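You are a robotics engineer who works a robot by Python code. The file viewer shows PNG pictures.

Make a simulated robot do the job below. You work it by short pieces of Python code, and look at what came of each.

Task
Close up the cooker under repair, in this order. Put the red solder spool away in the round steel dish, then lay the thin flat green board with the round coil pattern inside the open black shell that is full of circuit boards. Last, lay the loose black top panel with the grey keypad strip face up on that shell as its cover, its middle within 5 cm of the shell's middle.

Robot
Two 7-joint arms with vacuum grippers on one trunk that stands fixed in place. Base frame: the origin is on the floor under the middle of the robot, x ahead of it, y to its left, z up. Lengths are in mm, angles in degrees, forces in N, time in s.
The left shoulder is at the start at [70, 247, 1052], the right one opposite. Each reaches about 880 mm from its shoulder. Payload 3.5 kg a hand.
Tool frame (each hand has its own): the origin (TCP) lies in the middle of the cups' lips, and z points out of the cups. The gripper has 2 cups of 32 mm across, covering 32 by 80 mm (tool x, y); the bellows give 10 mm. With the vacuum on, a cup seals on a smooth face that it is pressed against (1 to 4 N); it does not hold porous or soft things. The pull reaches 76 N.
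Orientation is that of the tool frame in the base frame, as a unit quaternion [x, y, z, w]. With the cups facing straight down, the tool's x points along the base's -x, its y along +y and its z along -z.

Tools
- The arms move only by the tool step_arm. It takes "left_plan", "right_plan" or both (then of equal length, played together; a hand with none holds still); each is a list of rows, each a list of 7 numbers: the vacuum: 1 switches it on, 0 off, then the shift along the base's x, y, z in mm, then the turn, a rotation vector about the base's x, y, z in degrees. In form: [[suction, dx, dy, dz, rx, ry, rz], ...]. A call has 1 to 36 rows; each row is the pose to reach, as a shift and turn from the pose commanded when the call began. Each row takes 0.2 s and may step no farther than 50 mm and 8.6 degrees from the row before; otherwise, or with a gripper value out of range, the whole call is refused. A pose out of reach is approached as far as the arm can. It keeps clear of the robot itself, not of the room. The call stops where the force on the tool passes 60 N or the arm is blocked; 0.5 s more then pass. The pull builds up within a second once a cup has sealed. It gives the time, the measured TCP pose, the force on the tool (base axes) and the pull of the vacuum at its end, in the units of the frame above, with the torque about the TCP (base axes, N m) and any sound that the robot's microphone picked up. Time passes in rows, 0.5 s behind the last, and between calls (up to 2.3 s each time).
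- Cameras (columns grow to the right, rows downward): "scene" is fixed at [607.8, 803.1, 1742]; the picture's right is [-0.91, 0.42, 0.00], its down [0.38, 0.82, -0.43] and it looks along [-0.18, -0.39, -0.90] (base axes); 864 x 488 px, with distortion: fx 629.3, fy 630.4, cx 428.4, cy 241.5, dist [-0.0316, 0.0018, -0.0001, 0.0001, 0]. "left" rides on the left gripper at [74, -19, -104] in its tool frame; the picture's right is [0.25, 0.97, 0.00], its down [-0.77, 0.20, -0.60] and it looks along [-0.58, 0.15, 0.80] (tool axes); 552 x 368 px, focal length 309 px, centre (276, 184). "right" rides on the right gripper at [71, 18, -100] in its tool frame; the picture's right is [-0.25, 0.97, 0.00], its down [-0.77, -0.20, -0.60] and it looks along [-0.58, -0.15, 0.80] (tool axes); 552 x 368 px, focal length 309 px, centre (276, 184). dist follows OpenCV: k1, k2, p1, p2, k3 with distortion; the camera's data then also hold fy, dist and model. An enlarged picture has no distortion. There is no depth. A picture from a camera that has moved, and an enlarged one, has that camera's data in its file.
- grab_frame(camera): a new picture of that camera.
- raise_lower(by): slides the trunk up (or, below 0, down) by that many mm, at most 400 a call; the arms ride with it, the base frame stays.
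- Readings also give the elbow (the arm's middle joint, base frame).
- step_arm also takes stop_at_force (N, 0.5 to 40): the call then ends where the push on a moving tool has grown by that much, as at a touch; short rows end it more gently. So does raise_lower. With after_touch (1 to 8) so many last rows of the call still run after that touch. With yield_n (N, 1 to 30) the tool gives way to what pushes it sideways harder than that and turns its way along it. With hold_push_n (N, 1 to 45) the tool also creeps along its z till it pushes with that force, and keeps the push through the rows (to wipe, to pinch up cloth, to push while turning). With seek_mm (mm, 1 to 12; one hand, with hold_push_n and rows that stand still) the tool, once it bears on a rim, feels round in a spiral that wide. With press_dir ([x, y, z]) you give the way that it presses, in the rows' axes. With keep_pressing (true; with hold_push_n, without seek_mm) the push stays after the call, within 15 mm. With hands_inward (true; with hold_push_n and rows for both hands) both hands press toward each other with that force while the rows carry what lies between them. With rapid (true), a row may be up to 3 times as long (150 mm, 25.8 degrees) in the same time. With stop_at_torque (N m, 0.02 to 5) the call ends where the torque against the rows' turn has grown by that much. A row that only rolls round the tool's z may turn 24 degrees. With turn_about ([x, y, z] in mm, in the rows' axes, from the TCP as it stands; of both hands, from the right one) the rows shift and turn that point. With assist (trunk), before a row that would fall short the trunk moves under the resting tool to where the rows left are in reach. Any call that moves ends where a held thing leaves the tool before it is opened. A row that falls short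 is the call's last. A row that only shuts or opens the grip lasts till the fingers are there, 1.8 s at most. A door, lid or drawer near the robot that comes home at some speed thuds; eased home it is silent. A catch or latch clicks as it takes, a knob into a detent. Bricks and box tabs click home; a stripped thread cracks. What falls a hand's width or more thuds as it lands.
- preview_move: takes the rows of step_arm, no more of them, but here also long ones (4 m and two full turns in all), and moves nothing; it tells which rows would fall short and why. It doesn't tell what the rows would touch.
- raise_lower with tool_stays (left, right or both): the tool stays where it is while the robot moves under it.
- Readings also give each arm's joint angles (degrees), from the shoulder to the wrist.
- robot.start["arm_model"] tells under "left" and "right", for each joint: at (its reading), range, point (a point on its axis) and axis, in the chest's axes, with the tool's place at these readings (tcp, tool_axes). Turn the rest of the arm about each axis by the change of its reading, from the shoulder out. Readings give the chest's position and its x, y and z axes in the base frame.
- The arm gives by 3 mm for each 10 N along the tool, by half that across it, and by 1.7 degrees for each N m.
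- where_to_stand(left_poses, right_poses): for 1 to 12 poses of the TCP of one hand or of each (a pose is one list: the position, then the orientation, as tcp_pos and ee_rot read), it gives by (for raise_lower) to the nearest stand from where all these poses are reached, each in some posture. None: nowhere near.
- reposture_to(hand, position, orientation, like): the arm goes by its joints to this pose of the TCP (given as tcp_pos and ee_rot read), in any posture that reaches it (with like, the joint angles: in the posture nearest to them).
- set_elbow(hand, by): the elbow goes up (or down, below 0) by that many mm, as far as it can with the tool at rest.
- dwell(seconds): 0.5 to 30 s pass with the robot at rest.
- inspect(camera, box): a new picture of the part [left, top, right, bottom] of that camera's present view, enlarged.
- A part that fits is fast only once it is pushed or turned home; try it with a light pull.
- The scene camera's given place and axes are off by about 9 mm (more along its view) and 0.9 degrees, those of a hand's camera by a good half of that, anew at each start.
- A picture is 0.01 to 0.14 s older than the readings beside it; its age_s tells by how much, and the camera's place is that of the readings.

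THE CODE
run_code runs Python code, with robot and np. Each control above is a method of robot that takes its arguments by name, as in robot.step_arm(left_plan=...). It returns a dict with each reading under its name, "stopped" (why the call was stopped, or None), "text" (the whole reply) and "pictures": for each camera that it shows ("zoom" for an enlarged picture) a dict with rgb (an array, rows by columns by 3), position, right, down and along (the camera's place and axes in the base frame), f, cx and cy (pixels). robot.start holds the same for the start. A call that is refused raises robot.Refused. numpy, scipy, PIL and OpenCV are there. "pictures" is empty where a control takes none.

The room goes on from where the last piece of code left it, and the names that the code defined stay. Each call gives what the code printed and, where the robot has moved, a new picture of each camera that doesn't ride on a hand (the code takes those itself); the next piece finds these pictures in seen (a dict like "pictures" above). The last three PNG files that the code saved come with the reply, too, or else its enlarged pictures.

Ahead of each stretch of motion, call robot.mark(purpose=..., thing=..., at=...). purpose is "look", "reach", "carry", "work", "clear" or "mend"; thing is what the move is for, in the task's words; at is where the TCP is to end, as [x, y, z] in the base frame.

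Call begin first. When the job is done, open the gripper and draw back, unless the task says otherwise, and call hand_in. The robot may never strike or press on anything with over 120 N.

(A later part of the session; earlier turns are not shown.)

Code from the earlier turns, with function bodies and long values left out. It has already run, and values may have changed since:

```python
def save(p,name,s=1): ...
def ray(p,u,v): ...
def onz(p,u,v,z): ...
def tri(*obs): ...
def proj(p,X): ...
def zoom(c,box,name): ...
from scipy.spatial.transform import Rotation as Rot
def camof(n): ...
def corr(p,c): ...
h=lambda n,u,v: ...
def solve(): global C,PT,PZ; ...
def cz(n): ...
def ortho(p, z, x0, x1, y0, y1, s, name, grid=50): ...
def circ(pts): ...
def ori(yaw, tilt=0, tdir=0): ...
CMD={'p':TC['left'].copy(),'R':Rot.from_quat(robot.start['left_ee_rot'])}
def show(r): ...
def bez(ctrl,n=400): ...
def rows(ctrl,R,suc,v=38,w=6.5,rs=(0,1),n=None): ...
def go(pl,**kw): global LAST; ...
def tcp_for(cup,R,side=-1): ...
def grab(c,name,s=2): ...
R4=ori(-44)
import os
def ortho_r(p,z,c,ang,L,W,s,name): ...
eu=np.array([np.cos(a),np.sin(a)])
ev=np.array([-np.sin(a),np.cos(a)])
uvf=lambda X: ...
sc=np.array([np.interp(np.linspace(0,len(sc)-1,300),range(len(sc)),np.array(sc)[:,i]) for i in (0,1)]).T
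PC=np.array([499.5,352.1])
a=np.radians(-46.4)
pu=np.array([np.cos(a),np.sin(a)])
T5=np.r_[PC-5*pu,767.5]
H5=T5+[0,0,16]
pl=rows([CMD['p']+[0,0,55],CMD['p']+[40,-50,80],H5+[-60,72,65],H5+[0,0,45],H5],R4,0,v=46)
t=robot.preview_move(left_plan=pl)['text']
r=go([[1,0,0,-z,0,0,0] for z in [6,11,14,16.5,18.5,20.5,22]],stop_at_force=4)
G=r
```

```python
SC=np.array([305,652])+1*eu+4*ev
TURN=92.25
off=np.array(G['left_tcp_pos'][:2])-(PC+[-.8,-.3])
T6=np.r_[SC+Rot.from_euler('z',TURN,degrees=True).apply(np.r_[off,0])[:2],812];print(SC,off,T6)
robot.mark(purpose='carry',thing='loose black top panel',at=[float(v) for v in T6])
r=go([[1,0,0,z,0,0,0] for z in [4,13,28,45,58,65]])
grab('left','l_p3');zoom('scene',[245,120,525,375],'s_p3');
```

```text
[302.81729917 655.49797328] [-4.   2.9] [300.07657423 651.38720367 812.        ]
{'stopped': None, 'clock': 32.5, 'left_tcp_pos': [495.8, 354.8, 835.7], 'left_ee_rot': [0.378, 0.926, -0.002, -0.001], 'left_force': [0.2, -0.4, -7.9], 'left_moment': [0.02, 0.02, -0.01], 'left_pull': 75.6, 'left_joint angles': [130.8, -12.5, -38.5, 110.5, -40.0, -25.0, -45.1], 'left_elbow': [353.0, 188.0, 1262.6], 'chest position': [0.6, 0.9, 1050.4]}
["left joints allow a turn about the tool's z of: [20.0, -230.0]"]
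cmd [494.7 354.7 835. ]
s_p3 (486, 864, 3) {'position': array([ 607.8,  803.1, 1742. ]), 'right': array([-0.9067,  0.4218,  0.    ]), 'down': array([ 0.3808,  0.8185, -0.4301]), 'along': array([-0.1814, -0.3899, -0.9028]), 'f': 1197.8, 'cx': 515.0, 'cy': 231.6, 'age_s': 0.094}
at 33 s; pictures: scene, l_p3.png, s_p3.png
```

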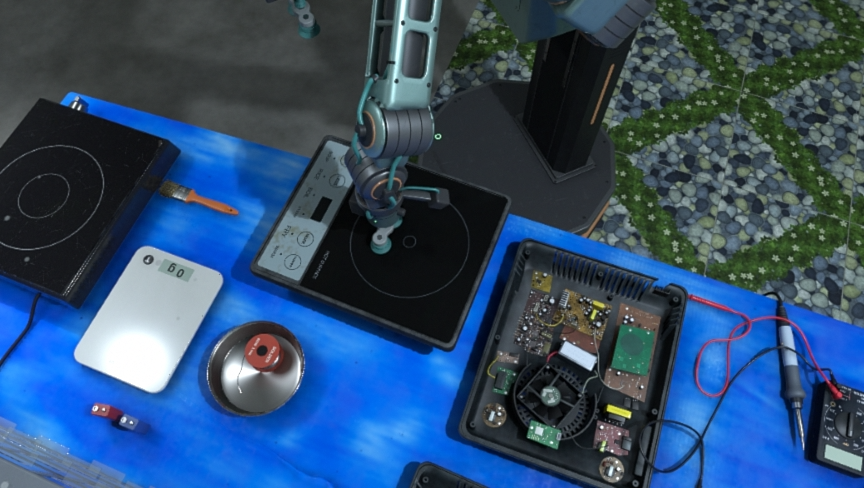

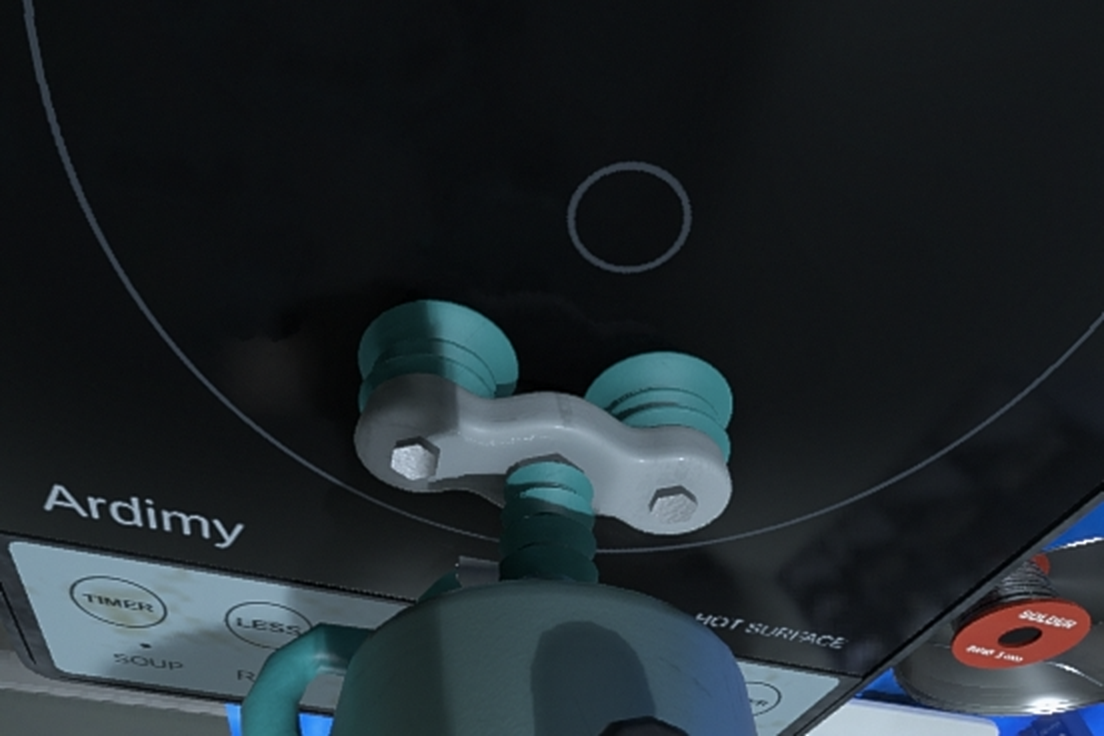

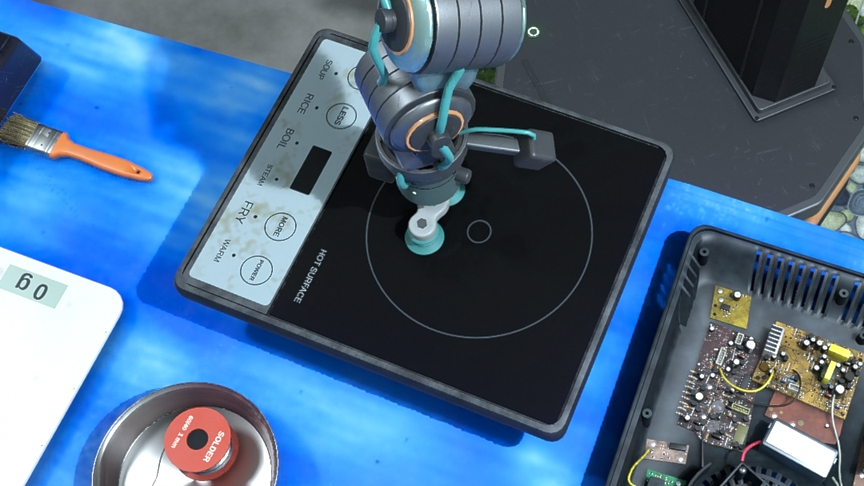

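```python
R6=Rot.from_euler('z',TURN,degrees=True)*ori(-44.4)
H6=np.r_[T6[:2],832]
pl=rows([CMD['p']+[-15,25,28],H6+[20,-30,32],H6],R6,1,v=34,w=7.6,rs=(0.0,.97));print(np.round(np.array(pl)[:,1:4]+CMD['p']))
t=robot.preview_move(left_plan=pl)['text'];print(t)
if 'every row' in t:
    r=go(pl);zoom('scene',[440,205,730,488],'s_p4');os.remove('s_p4.png');grab('left','l_p4')
    ortho_r(cz('s_p4'),r['left_tcp_pos'][2]-4,(305,652),46,200,165,3,'o_shell.png')
    ortho_r(cz('l_p4'),r['left_tcp_pos'][2]-3,(305,652),46,200,165,3,'o_shell_l.png')
```

```text
[[491. 360. 839.]
 [485. 370. 843.]
 [477. 382. 846.]
 [467. 398. 849.]
 [455. 416. 852.]
 [442. 436. 854.]
 [428. 457. 855.]
 [413. 480. 856.]
 [398. 504. 856.]
 [382. 527. 856.]
 [367. 550. 854.]
 [353. 571. 853.]
 [340. 591. 851.]
 [328. 609. 848.]
 [318. 624. 844.]
 [310. 637. 841.]
 [304. 646. 836.]
 [300. 651. 832.]]
every row is in reach
{'stopped': None, 'clock': 36.7, 'left_tcp_pos': [301.2, 651.4, 834.4], 'left_ee_rot': [-0.403, 0.915, -0.002, 0.0], 'left_force': [0.7, 0.9, -8.0], 'left_moment': [-0.04, 0.01, 0.05], 'left_pull': 75.3, 'left_joint angles': [139.6, 28.0, -63.1, 104.9, -28.9, -29.6, -1.2], 'left_elbow': [278.4, 438.7, 1270.3], 'chest position': [0.3, 0.9, 1050.7]}
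["left joints allow a turn about the tool's z of: [190.0, -190.0]"]
cmd [300.1 651.4 832. ]
s_p4 (486, 864, 3) {'position': array([ 607.8,  803.1, 1742. ]), 'right': array([-0.9067,  0.4218,  0.    ]), 'down': array([ 0.3808,  0.8185, -0.4301]), 'along': array([-0.1814, -0.3899, -0.9028]), 'f': 1071.0, 'cx': 162.3, 'cy': 62.3, 'age_s': 0.076}
at 37 s; pictures: scene, l_p4.png, o_shell.png, o_shell_l.png
```

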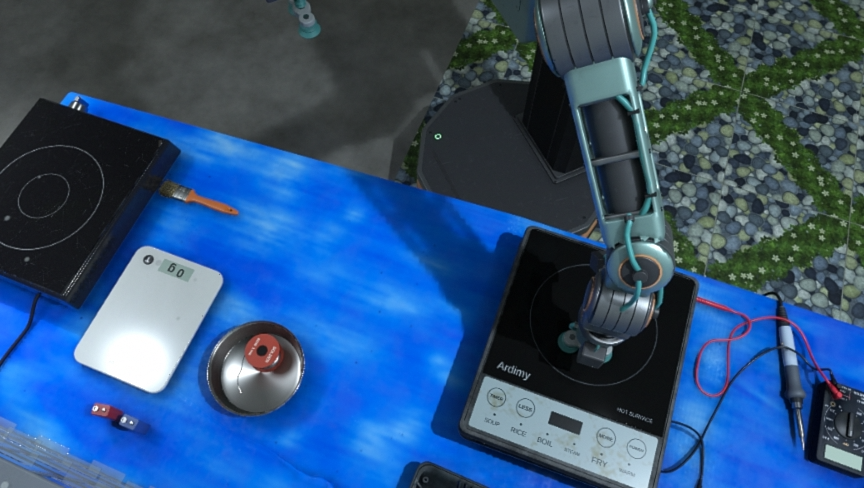

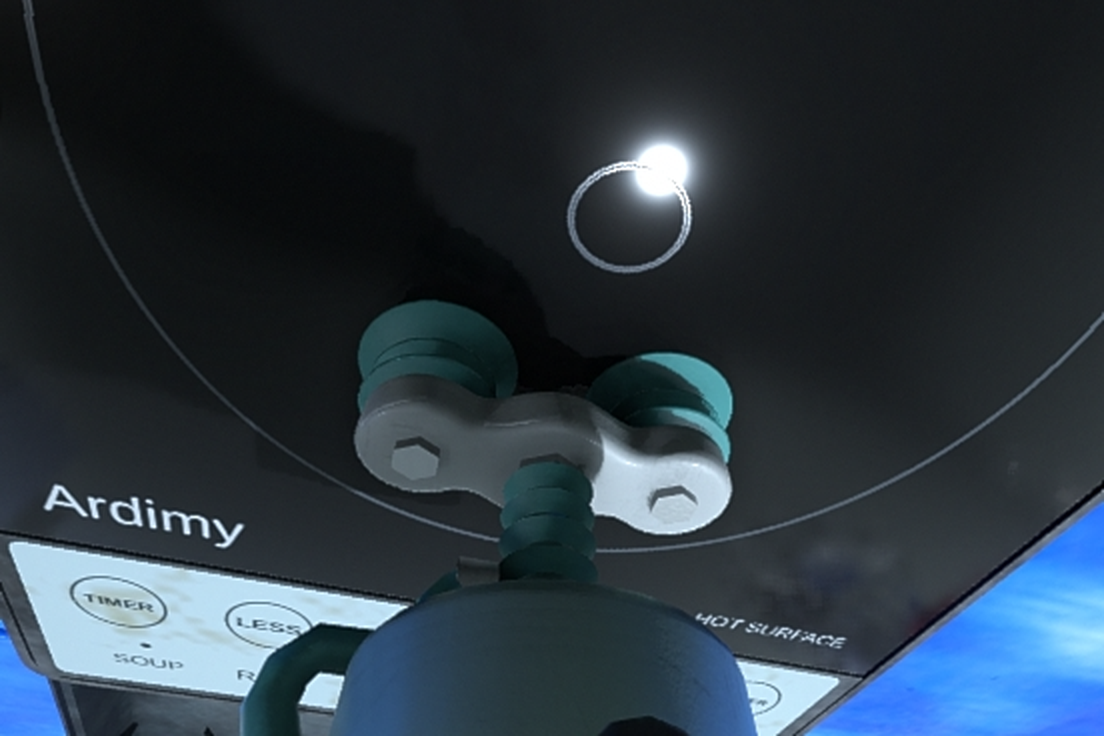

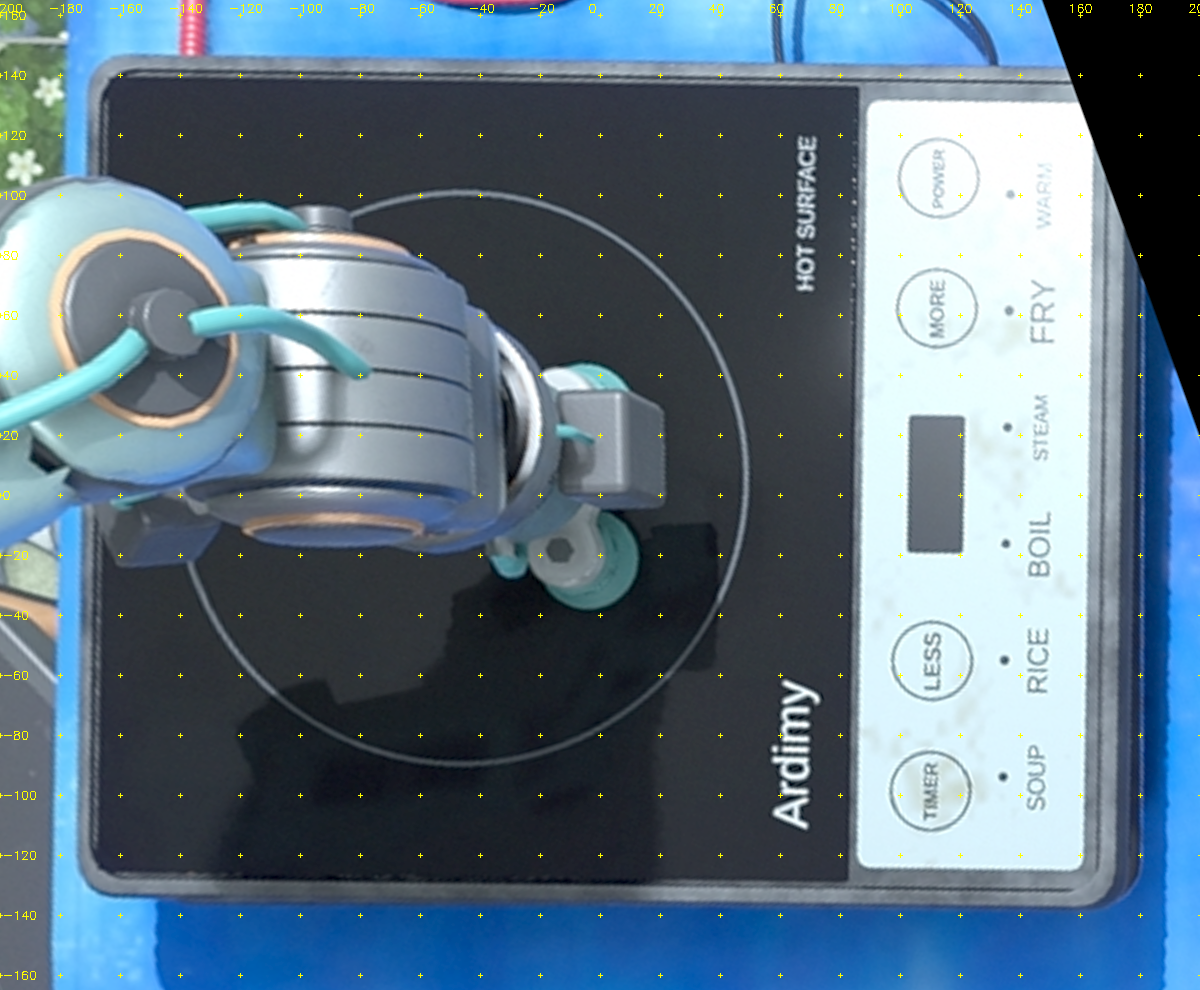

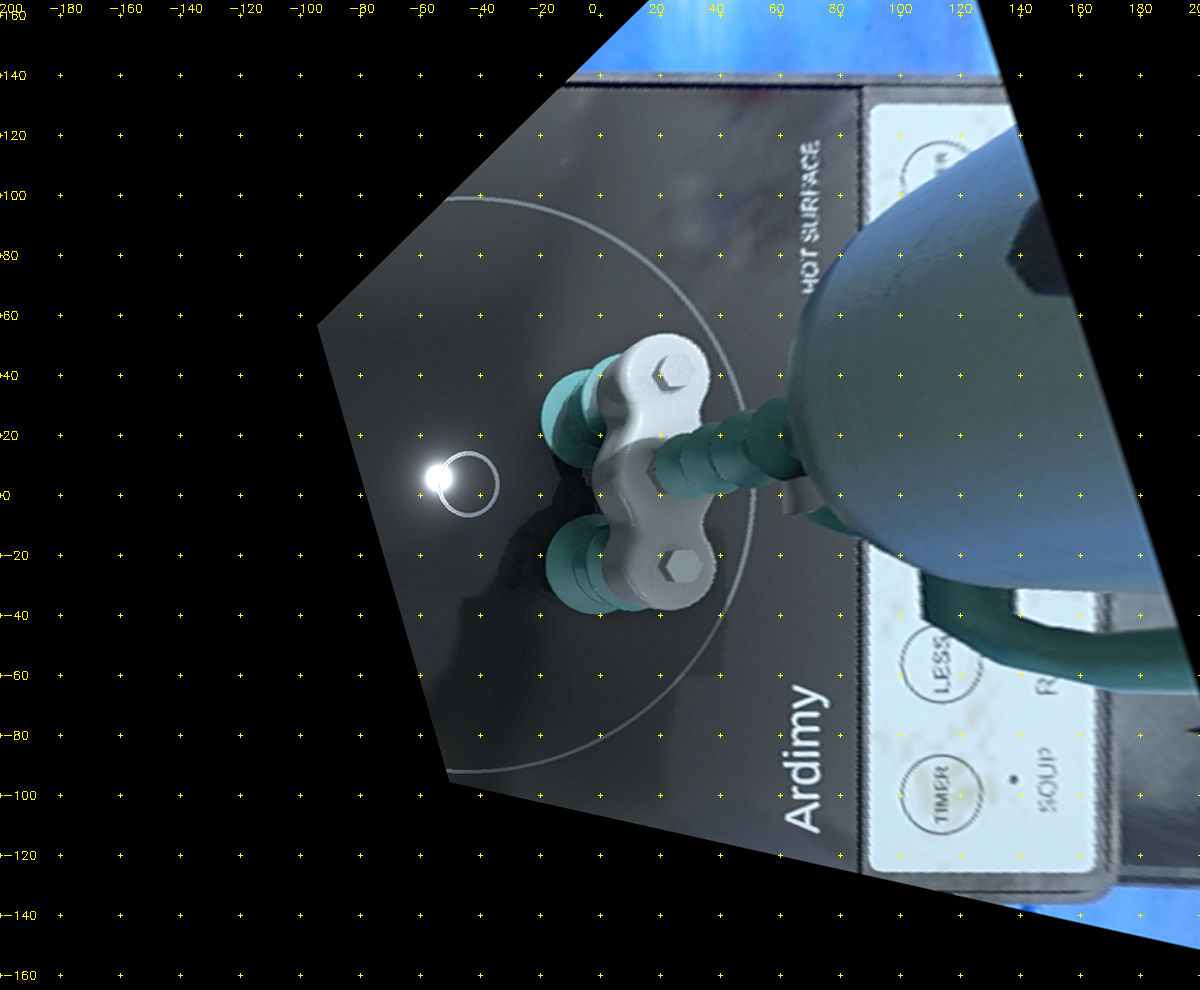

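```python
robot.mark(purpose='carry',thing='loose black top panel',at=[302.0,651.6,810.0])
pl=[[1,1.1*min(1,z/12),.2*min(1,z/12),-z,0,0,.4*min(1,z/12)] for z in [6,12,16,19,21.5,24,26,28,30,32,34]]
r=go(pl,stop_at_force=8)
grab('left','l_p5');zoom('scene',[440,205,730,488],'s_p5')
ortho_r(cz('s_p5'),r['left_tcp_pos'][2]-4,(305,652),46,200,165,3,'o_shell.png')
```

```text
{'stopped': "stopped in row 8 (left hand): the force on the tool changed by as much as was asked; the commanded pose now lies on the row's line, as far along as the tool got", 'clock': 38.9, 'left_tcp_pos': [301.9, 652.5, 811.3], 'left_ee_rot': [-0.406, 0.914, 0.002, 0.002], 'left_force': [0.6, 0.4, -5.5], 'left_moment': [0.21, -0.07, 0.05], 'left_pull': 76.1, 'left_joint angles': [137.2, 29.6, -61.1, 104.8, -28.0, -26.5, -1.1], 'left_elbow': [281.3, 449.5, 1258.2], 'chest position': [0.1, 0.8, 1050.6]}
["left joints allow a turn about the tool's z of: [190.0, -190.0]", "stopped in row 8 (left hand): the force on the tool changed by as much as was asked; the commanded pose now lies on the row's line, as far along as the tool got"]
cmd [301.9 652.5 811.3]
s_p5 (486, 864, 3) {'position': array([ 607.8,  803.1, 1742. ]), 'right': array([-0.9067,  0.4218,  0.    ]), 'down': array([ 0.3808,  0.8185, -0.4301]), 'along': array([-0.1814, -0.3899, -0.9028]), 'f': 1071.0, 'cx': 162.3, 'cy': 62.3, 'age_s': 0.078}
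at 39 s; pictures: scene, l_p5.png, s_p5.png, o_shell.png
```

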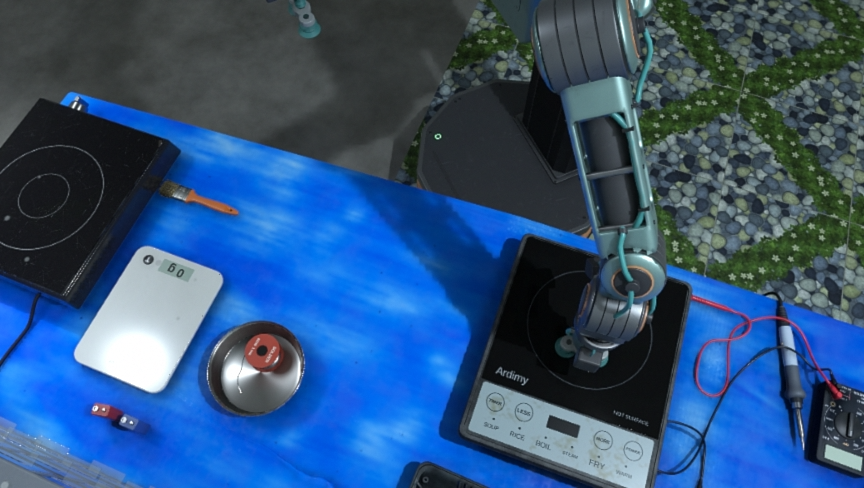

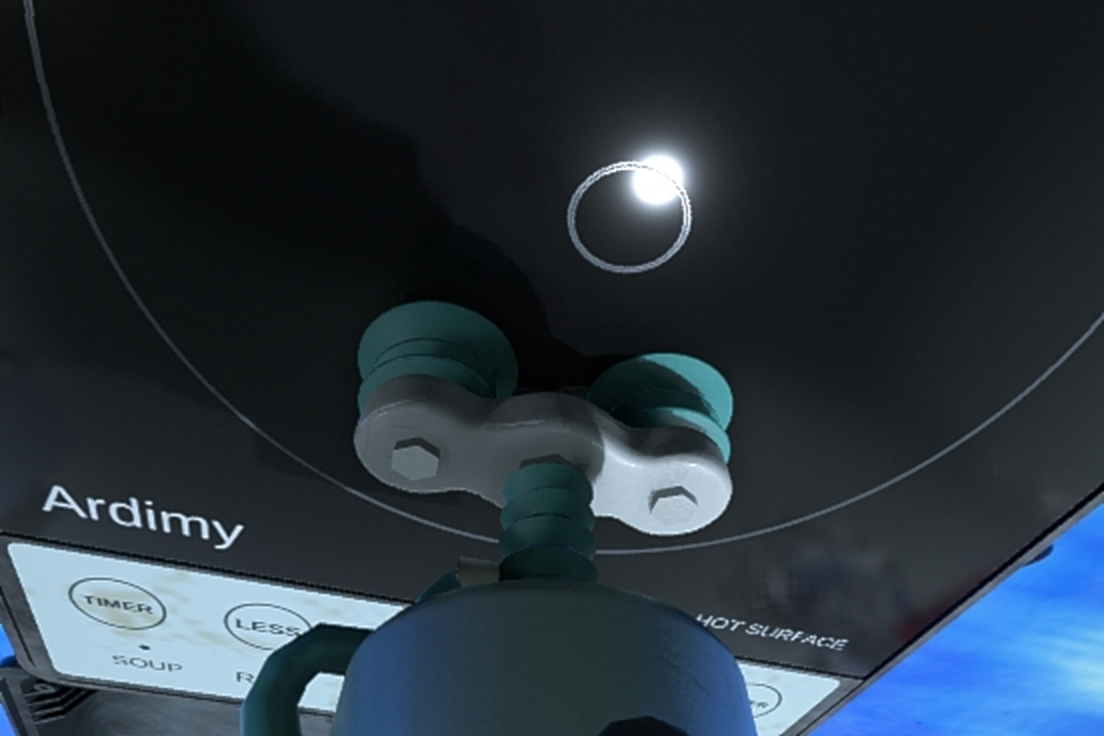

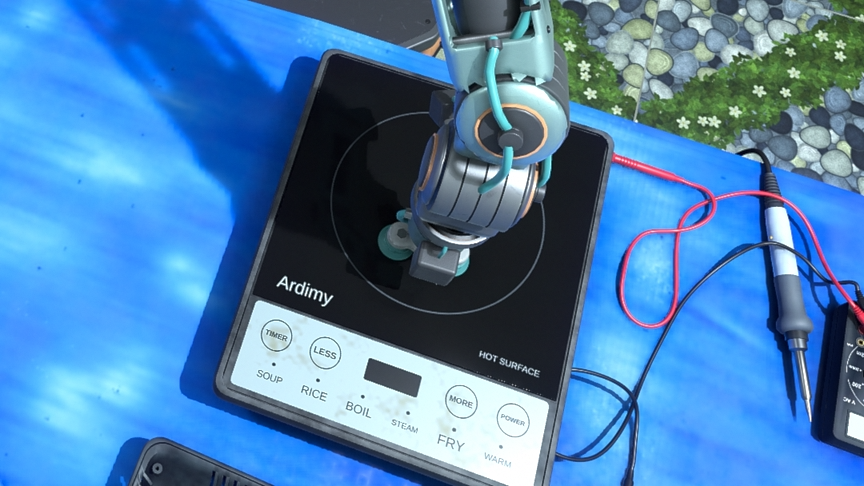

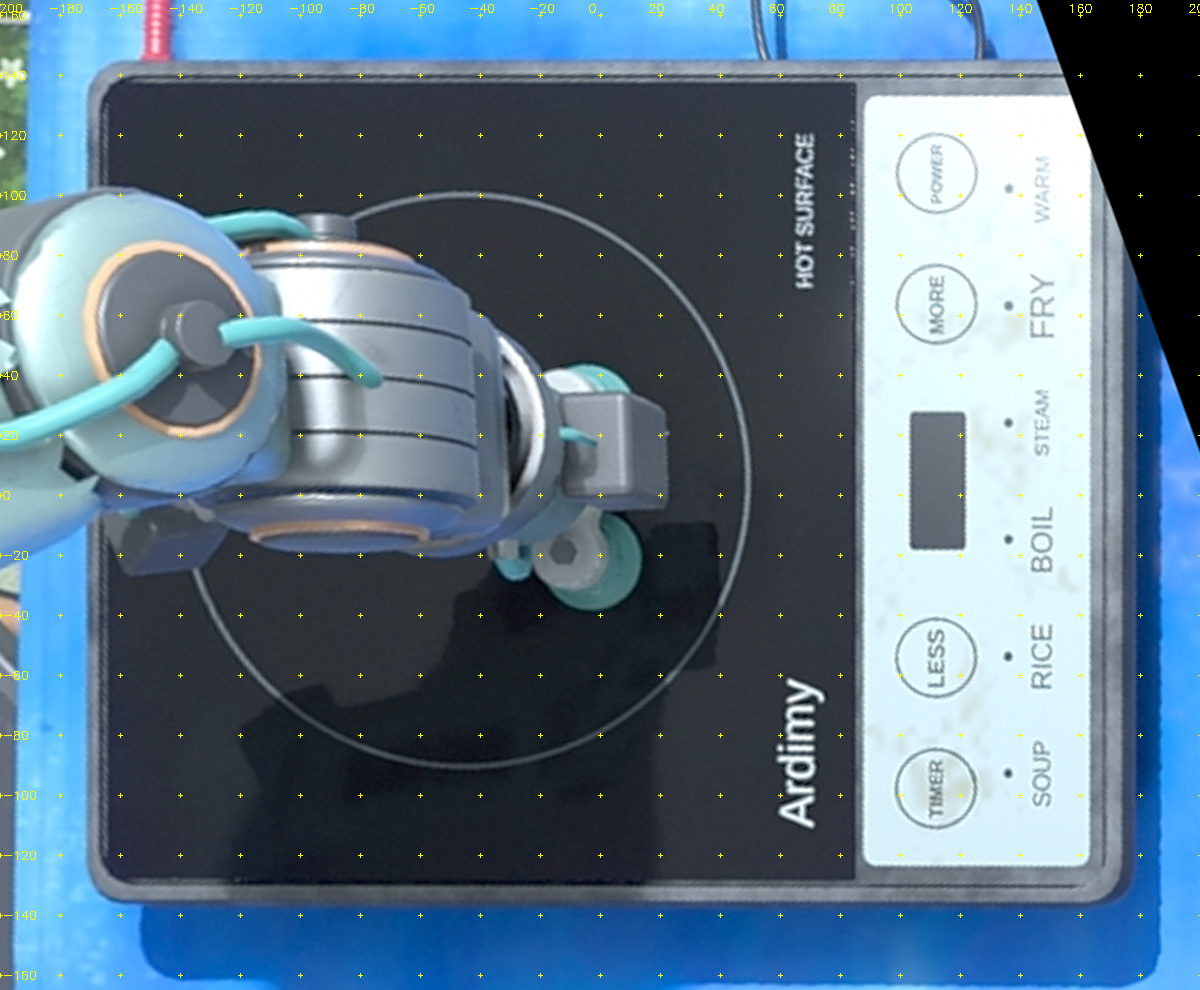

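```python
E=np.array([290.,590.,980.])
robot.mark(purpose='clear',thing='loose black top panel',at=[float(v) for v in E])
r=go([[1,0,0,-1.5,0,0,0],[0,0,0,-2,0,0,0]])
if r['left_pull']<1:
    pl=rows([CMD['p']+[0,0,90],E],CMD['R'],0,v=38)
    t=robot.preview_move(left_plan=pl)['text'];print(t)
    if 'every row' in t: r=go(pl)
grab('left','l_e');zoom('scene',[440,205,730,488],'s_e')
ortho_r(cz('s_e'),807,(305,652),46,200,165,3,'o_shell.png')
```

```text
{'stopped': None, 'clock': 40.5, 'left_tcp_pos': [301.6, 652.8, 809.2], 'left_ee_rot': [-0.406, 0.914, -0.001, 0.0], 'left_force': [-0.7, 0.9, 0.2], 'left_moment': [0.04, -0.02, -0.02], 'left_pull': 0.0, 'left_joint angles': [136.9, 30.1, -60.8, 104.2, -28.0, -27.0, -1.0], 'left_elbow': [281.4, 449.5, 1255.9], 'chest position': [-0.9, -1.1, 1050.5]}
["left joints allow a turn about the tool's z of: [190.0, -190.0]"]
cmd [301.9 652.5 809.3]
every row is in reach
{'stopped': None, 'clock': 42.4, 'left_tcp_pos': [290.0, 590.1, 979.1], 'left_ee_rot': [-0.406, 0.914, -0.001, 0.001], 'left_force': [0.7, -0.6, 0.6], 'left_moment': [-0.02, -0.01, 0.02], 'left_pull': 0.0, 'left_joint angles': [154.5, 9.0, -71.1, 114.4, -30.5, -44.4, 0.4], 'left_elbow': [226.4, 333.0, 1359.9], 'chest position': [-0.9, -1.0, 1050.4]}
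["left joints allow a turn about the tool's z of: [180.0, -180.0]"]
cmd [290. 590. 980.]
s_e (486, 864, 3) {'position': array([ 607.8,  803.1, 1742. ]), 'right': array([-0.9067,  0.4218,  0.    ]), 'down': array([ 0.3808,  0.8185, -0.4301]), 'along': array([-0.1814, -0.3899, -0.9028]), 'f': 1071.0, 'cx': 162.3, 'cy': 62.3, 'age_s': 0.073}
at 42 s; pictures: scene, l_e.png, s_e.png, o_shell.png
```

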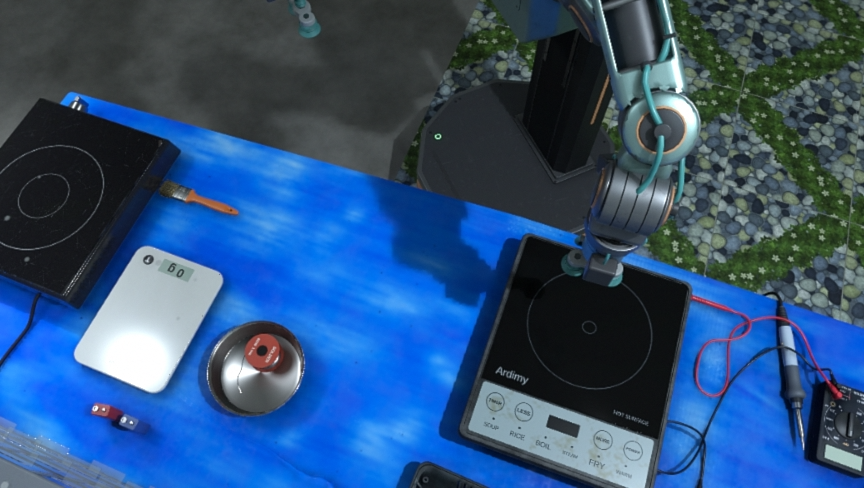

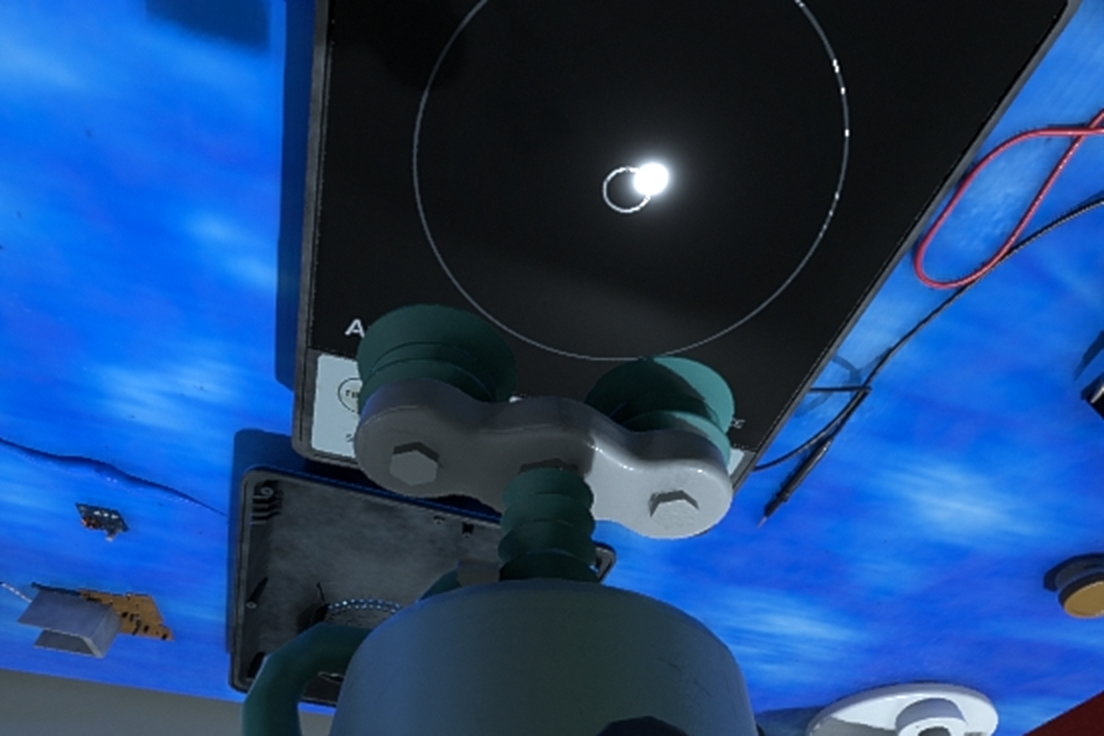

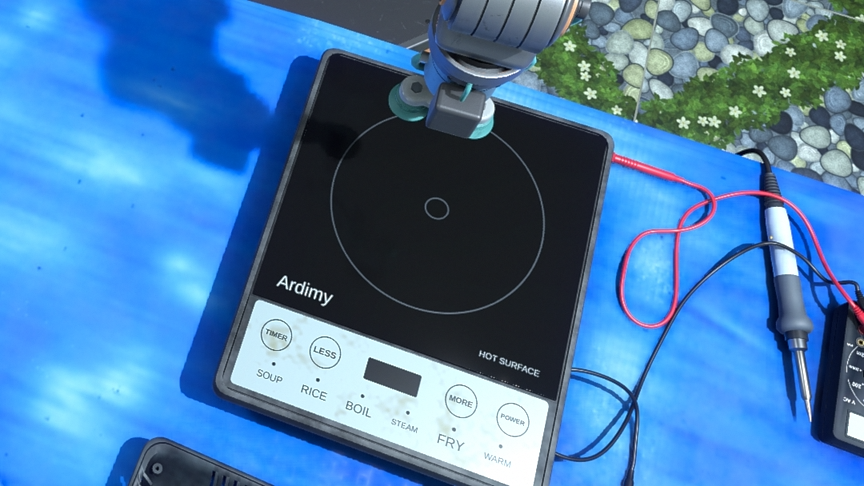

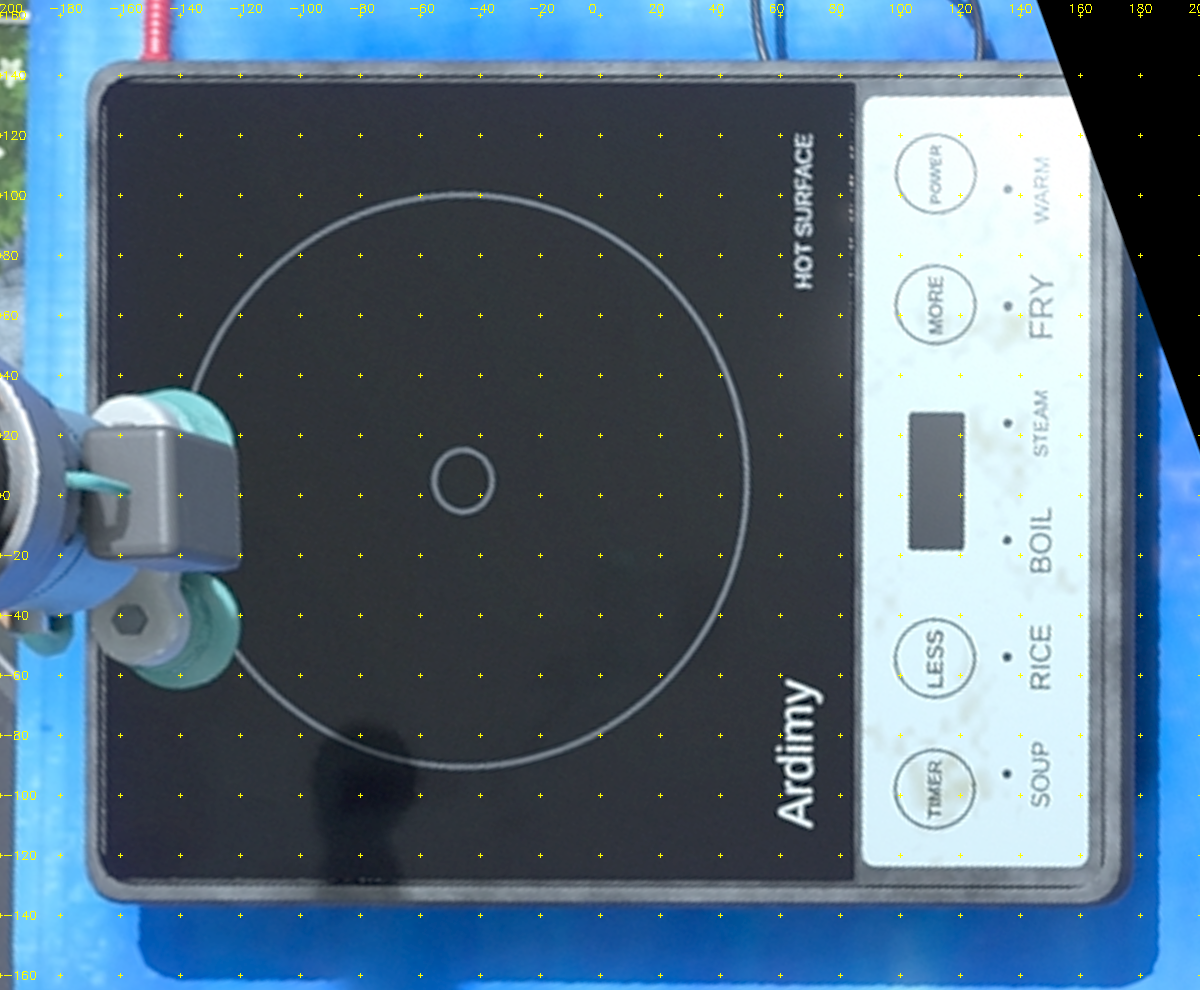

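Request:
hand_in()

```text
Handed in.
```

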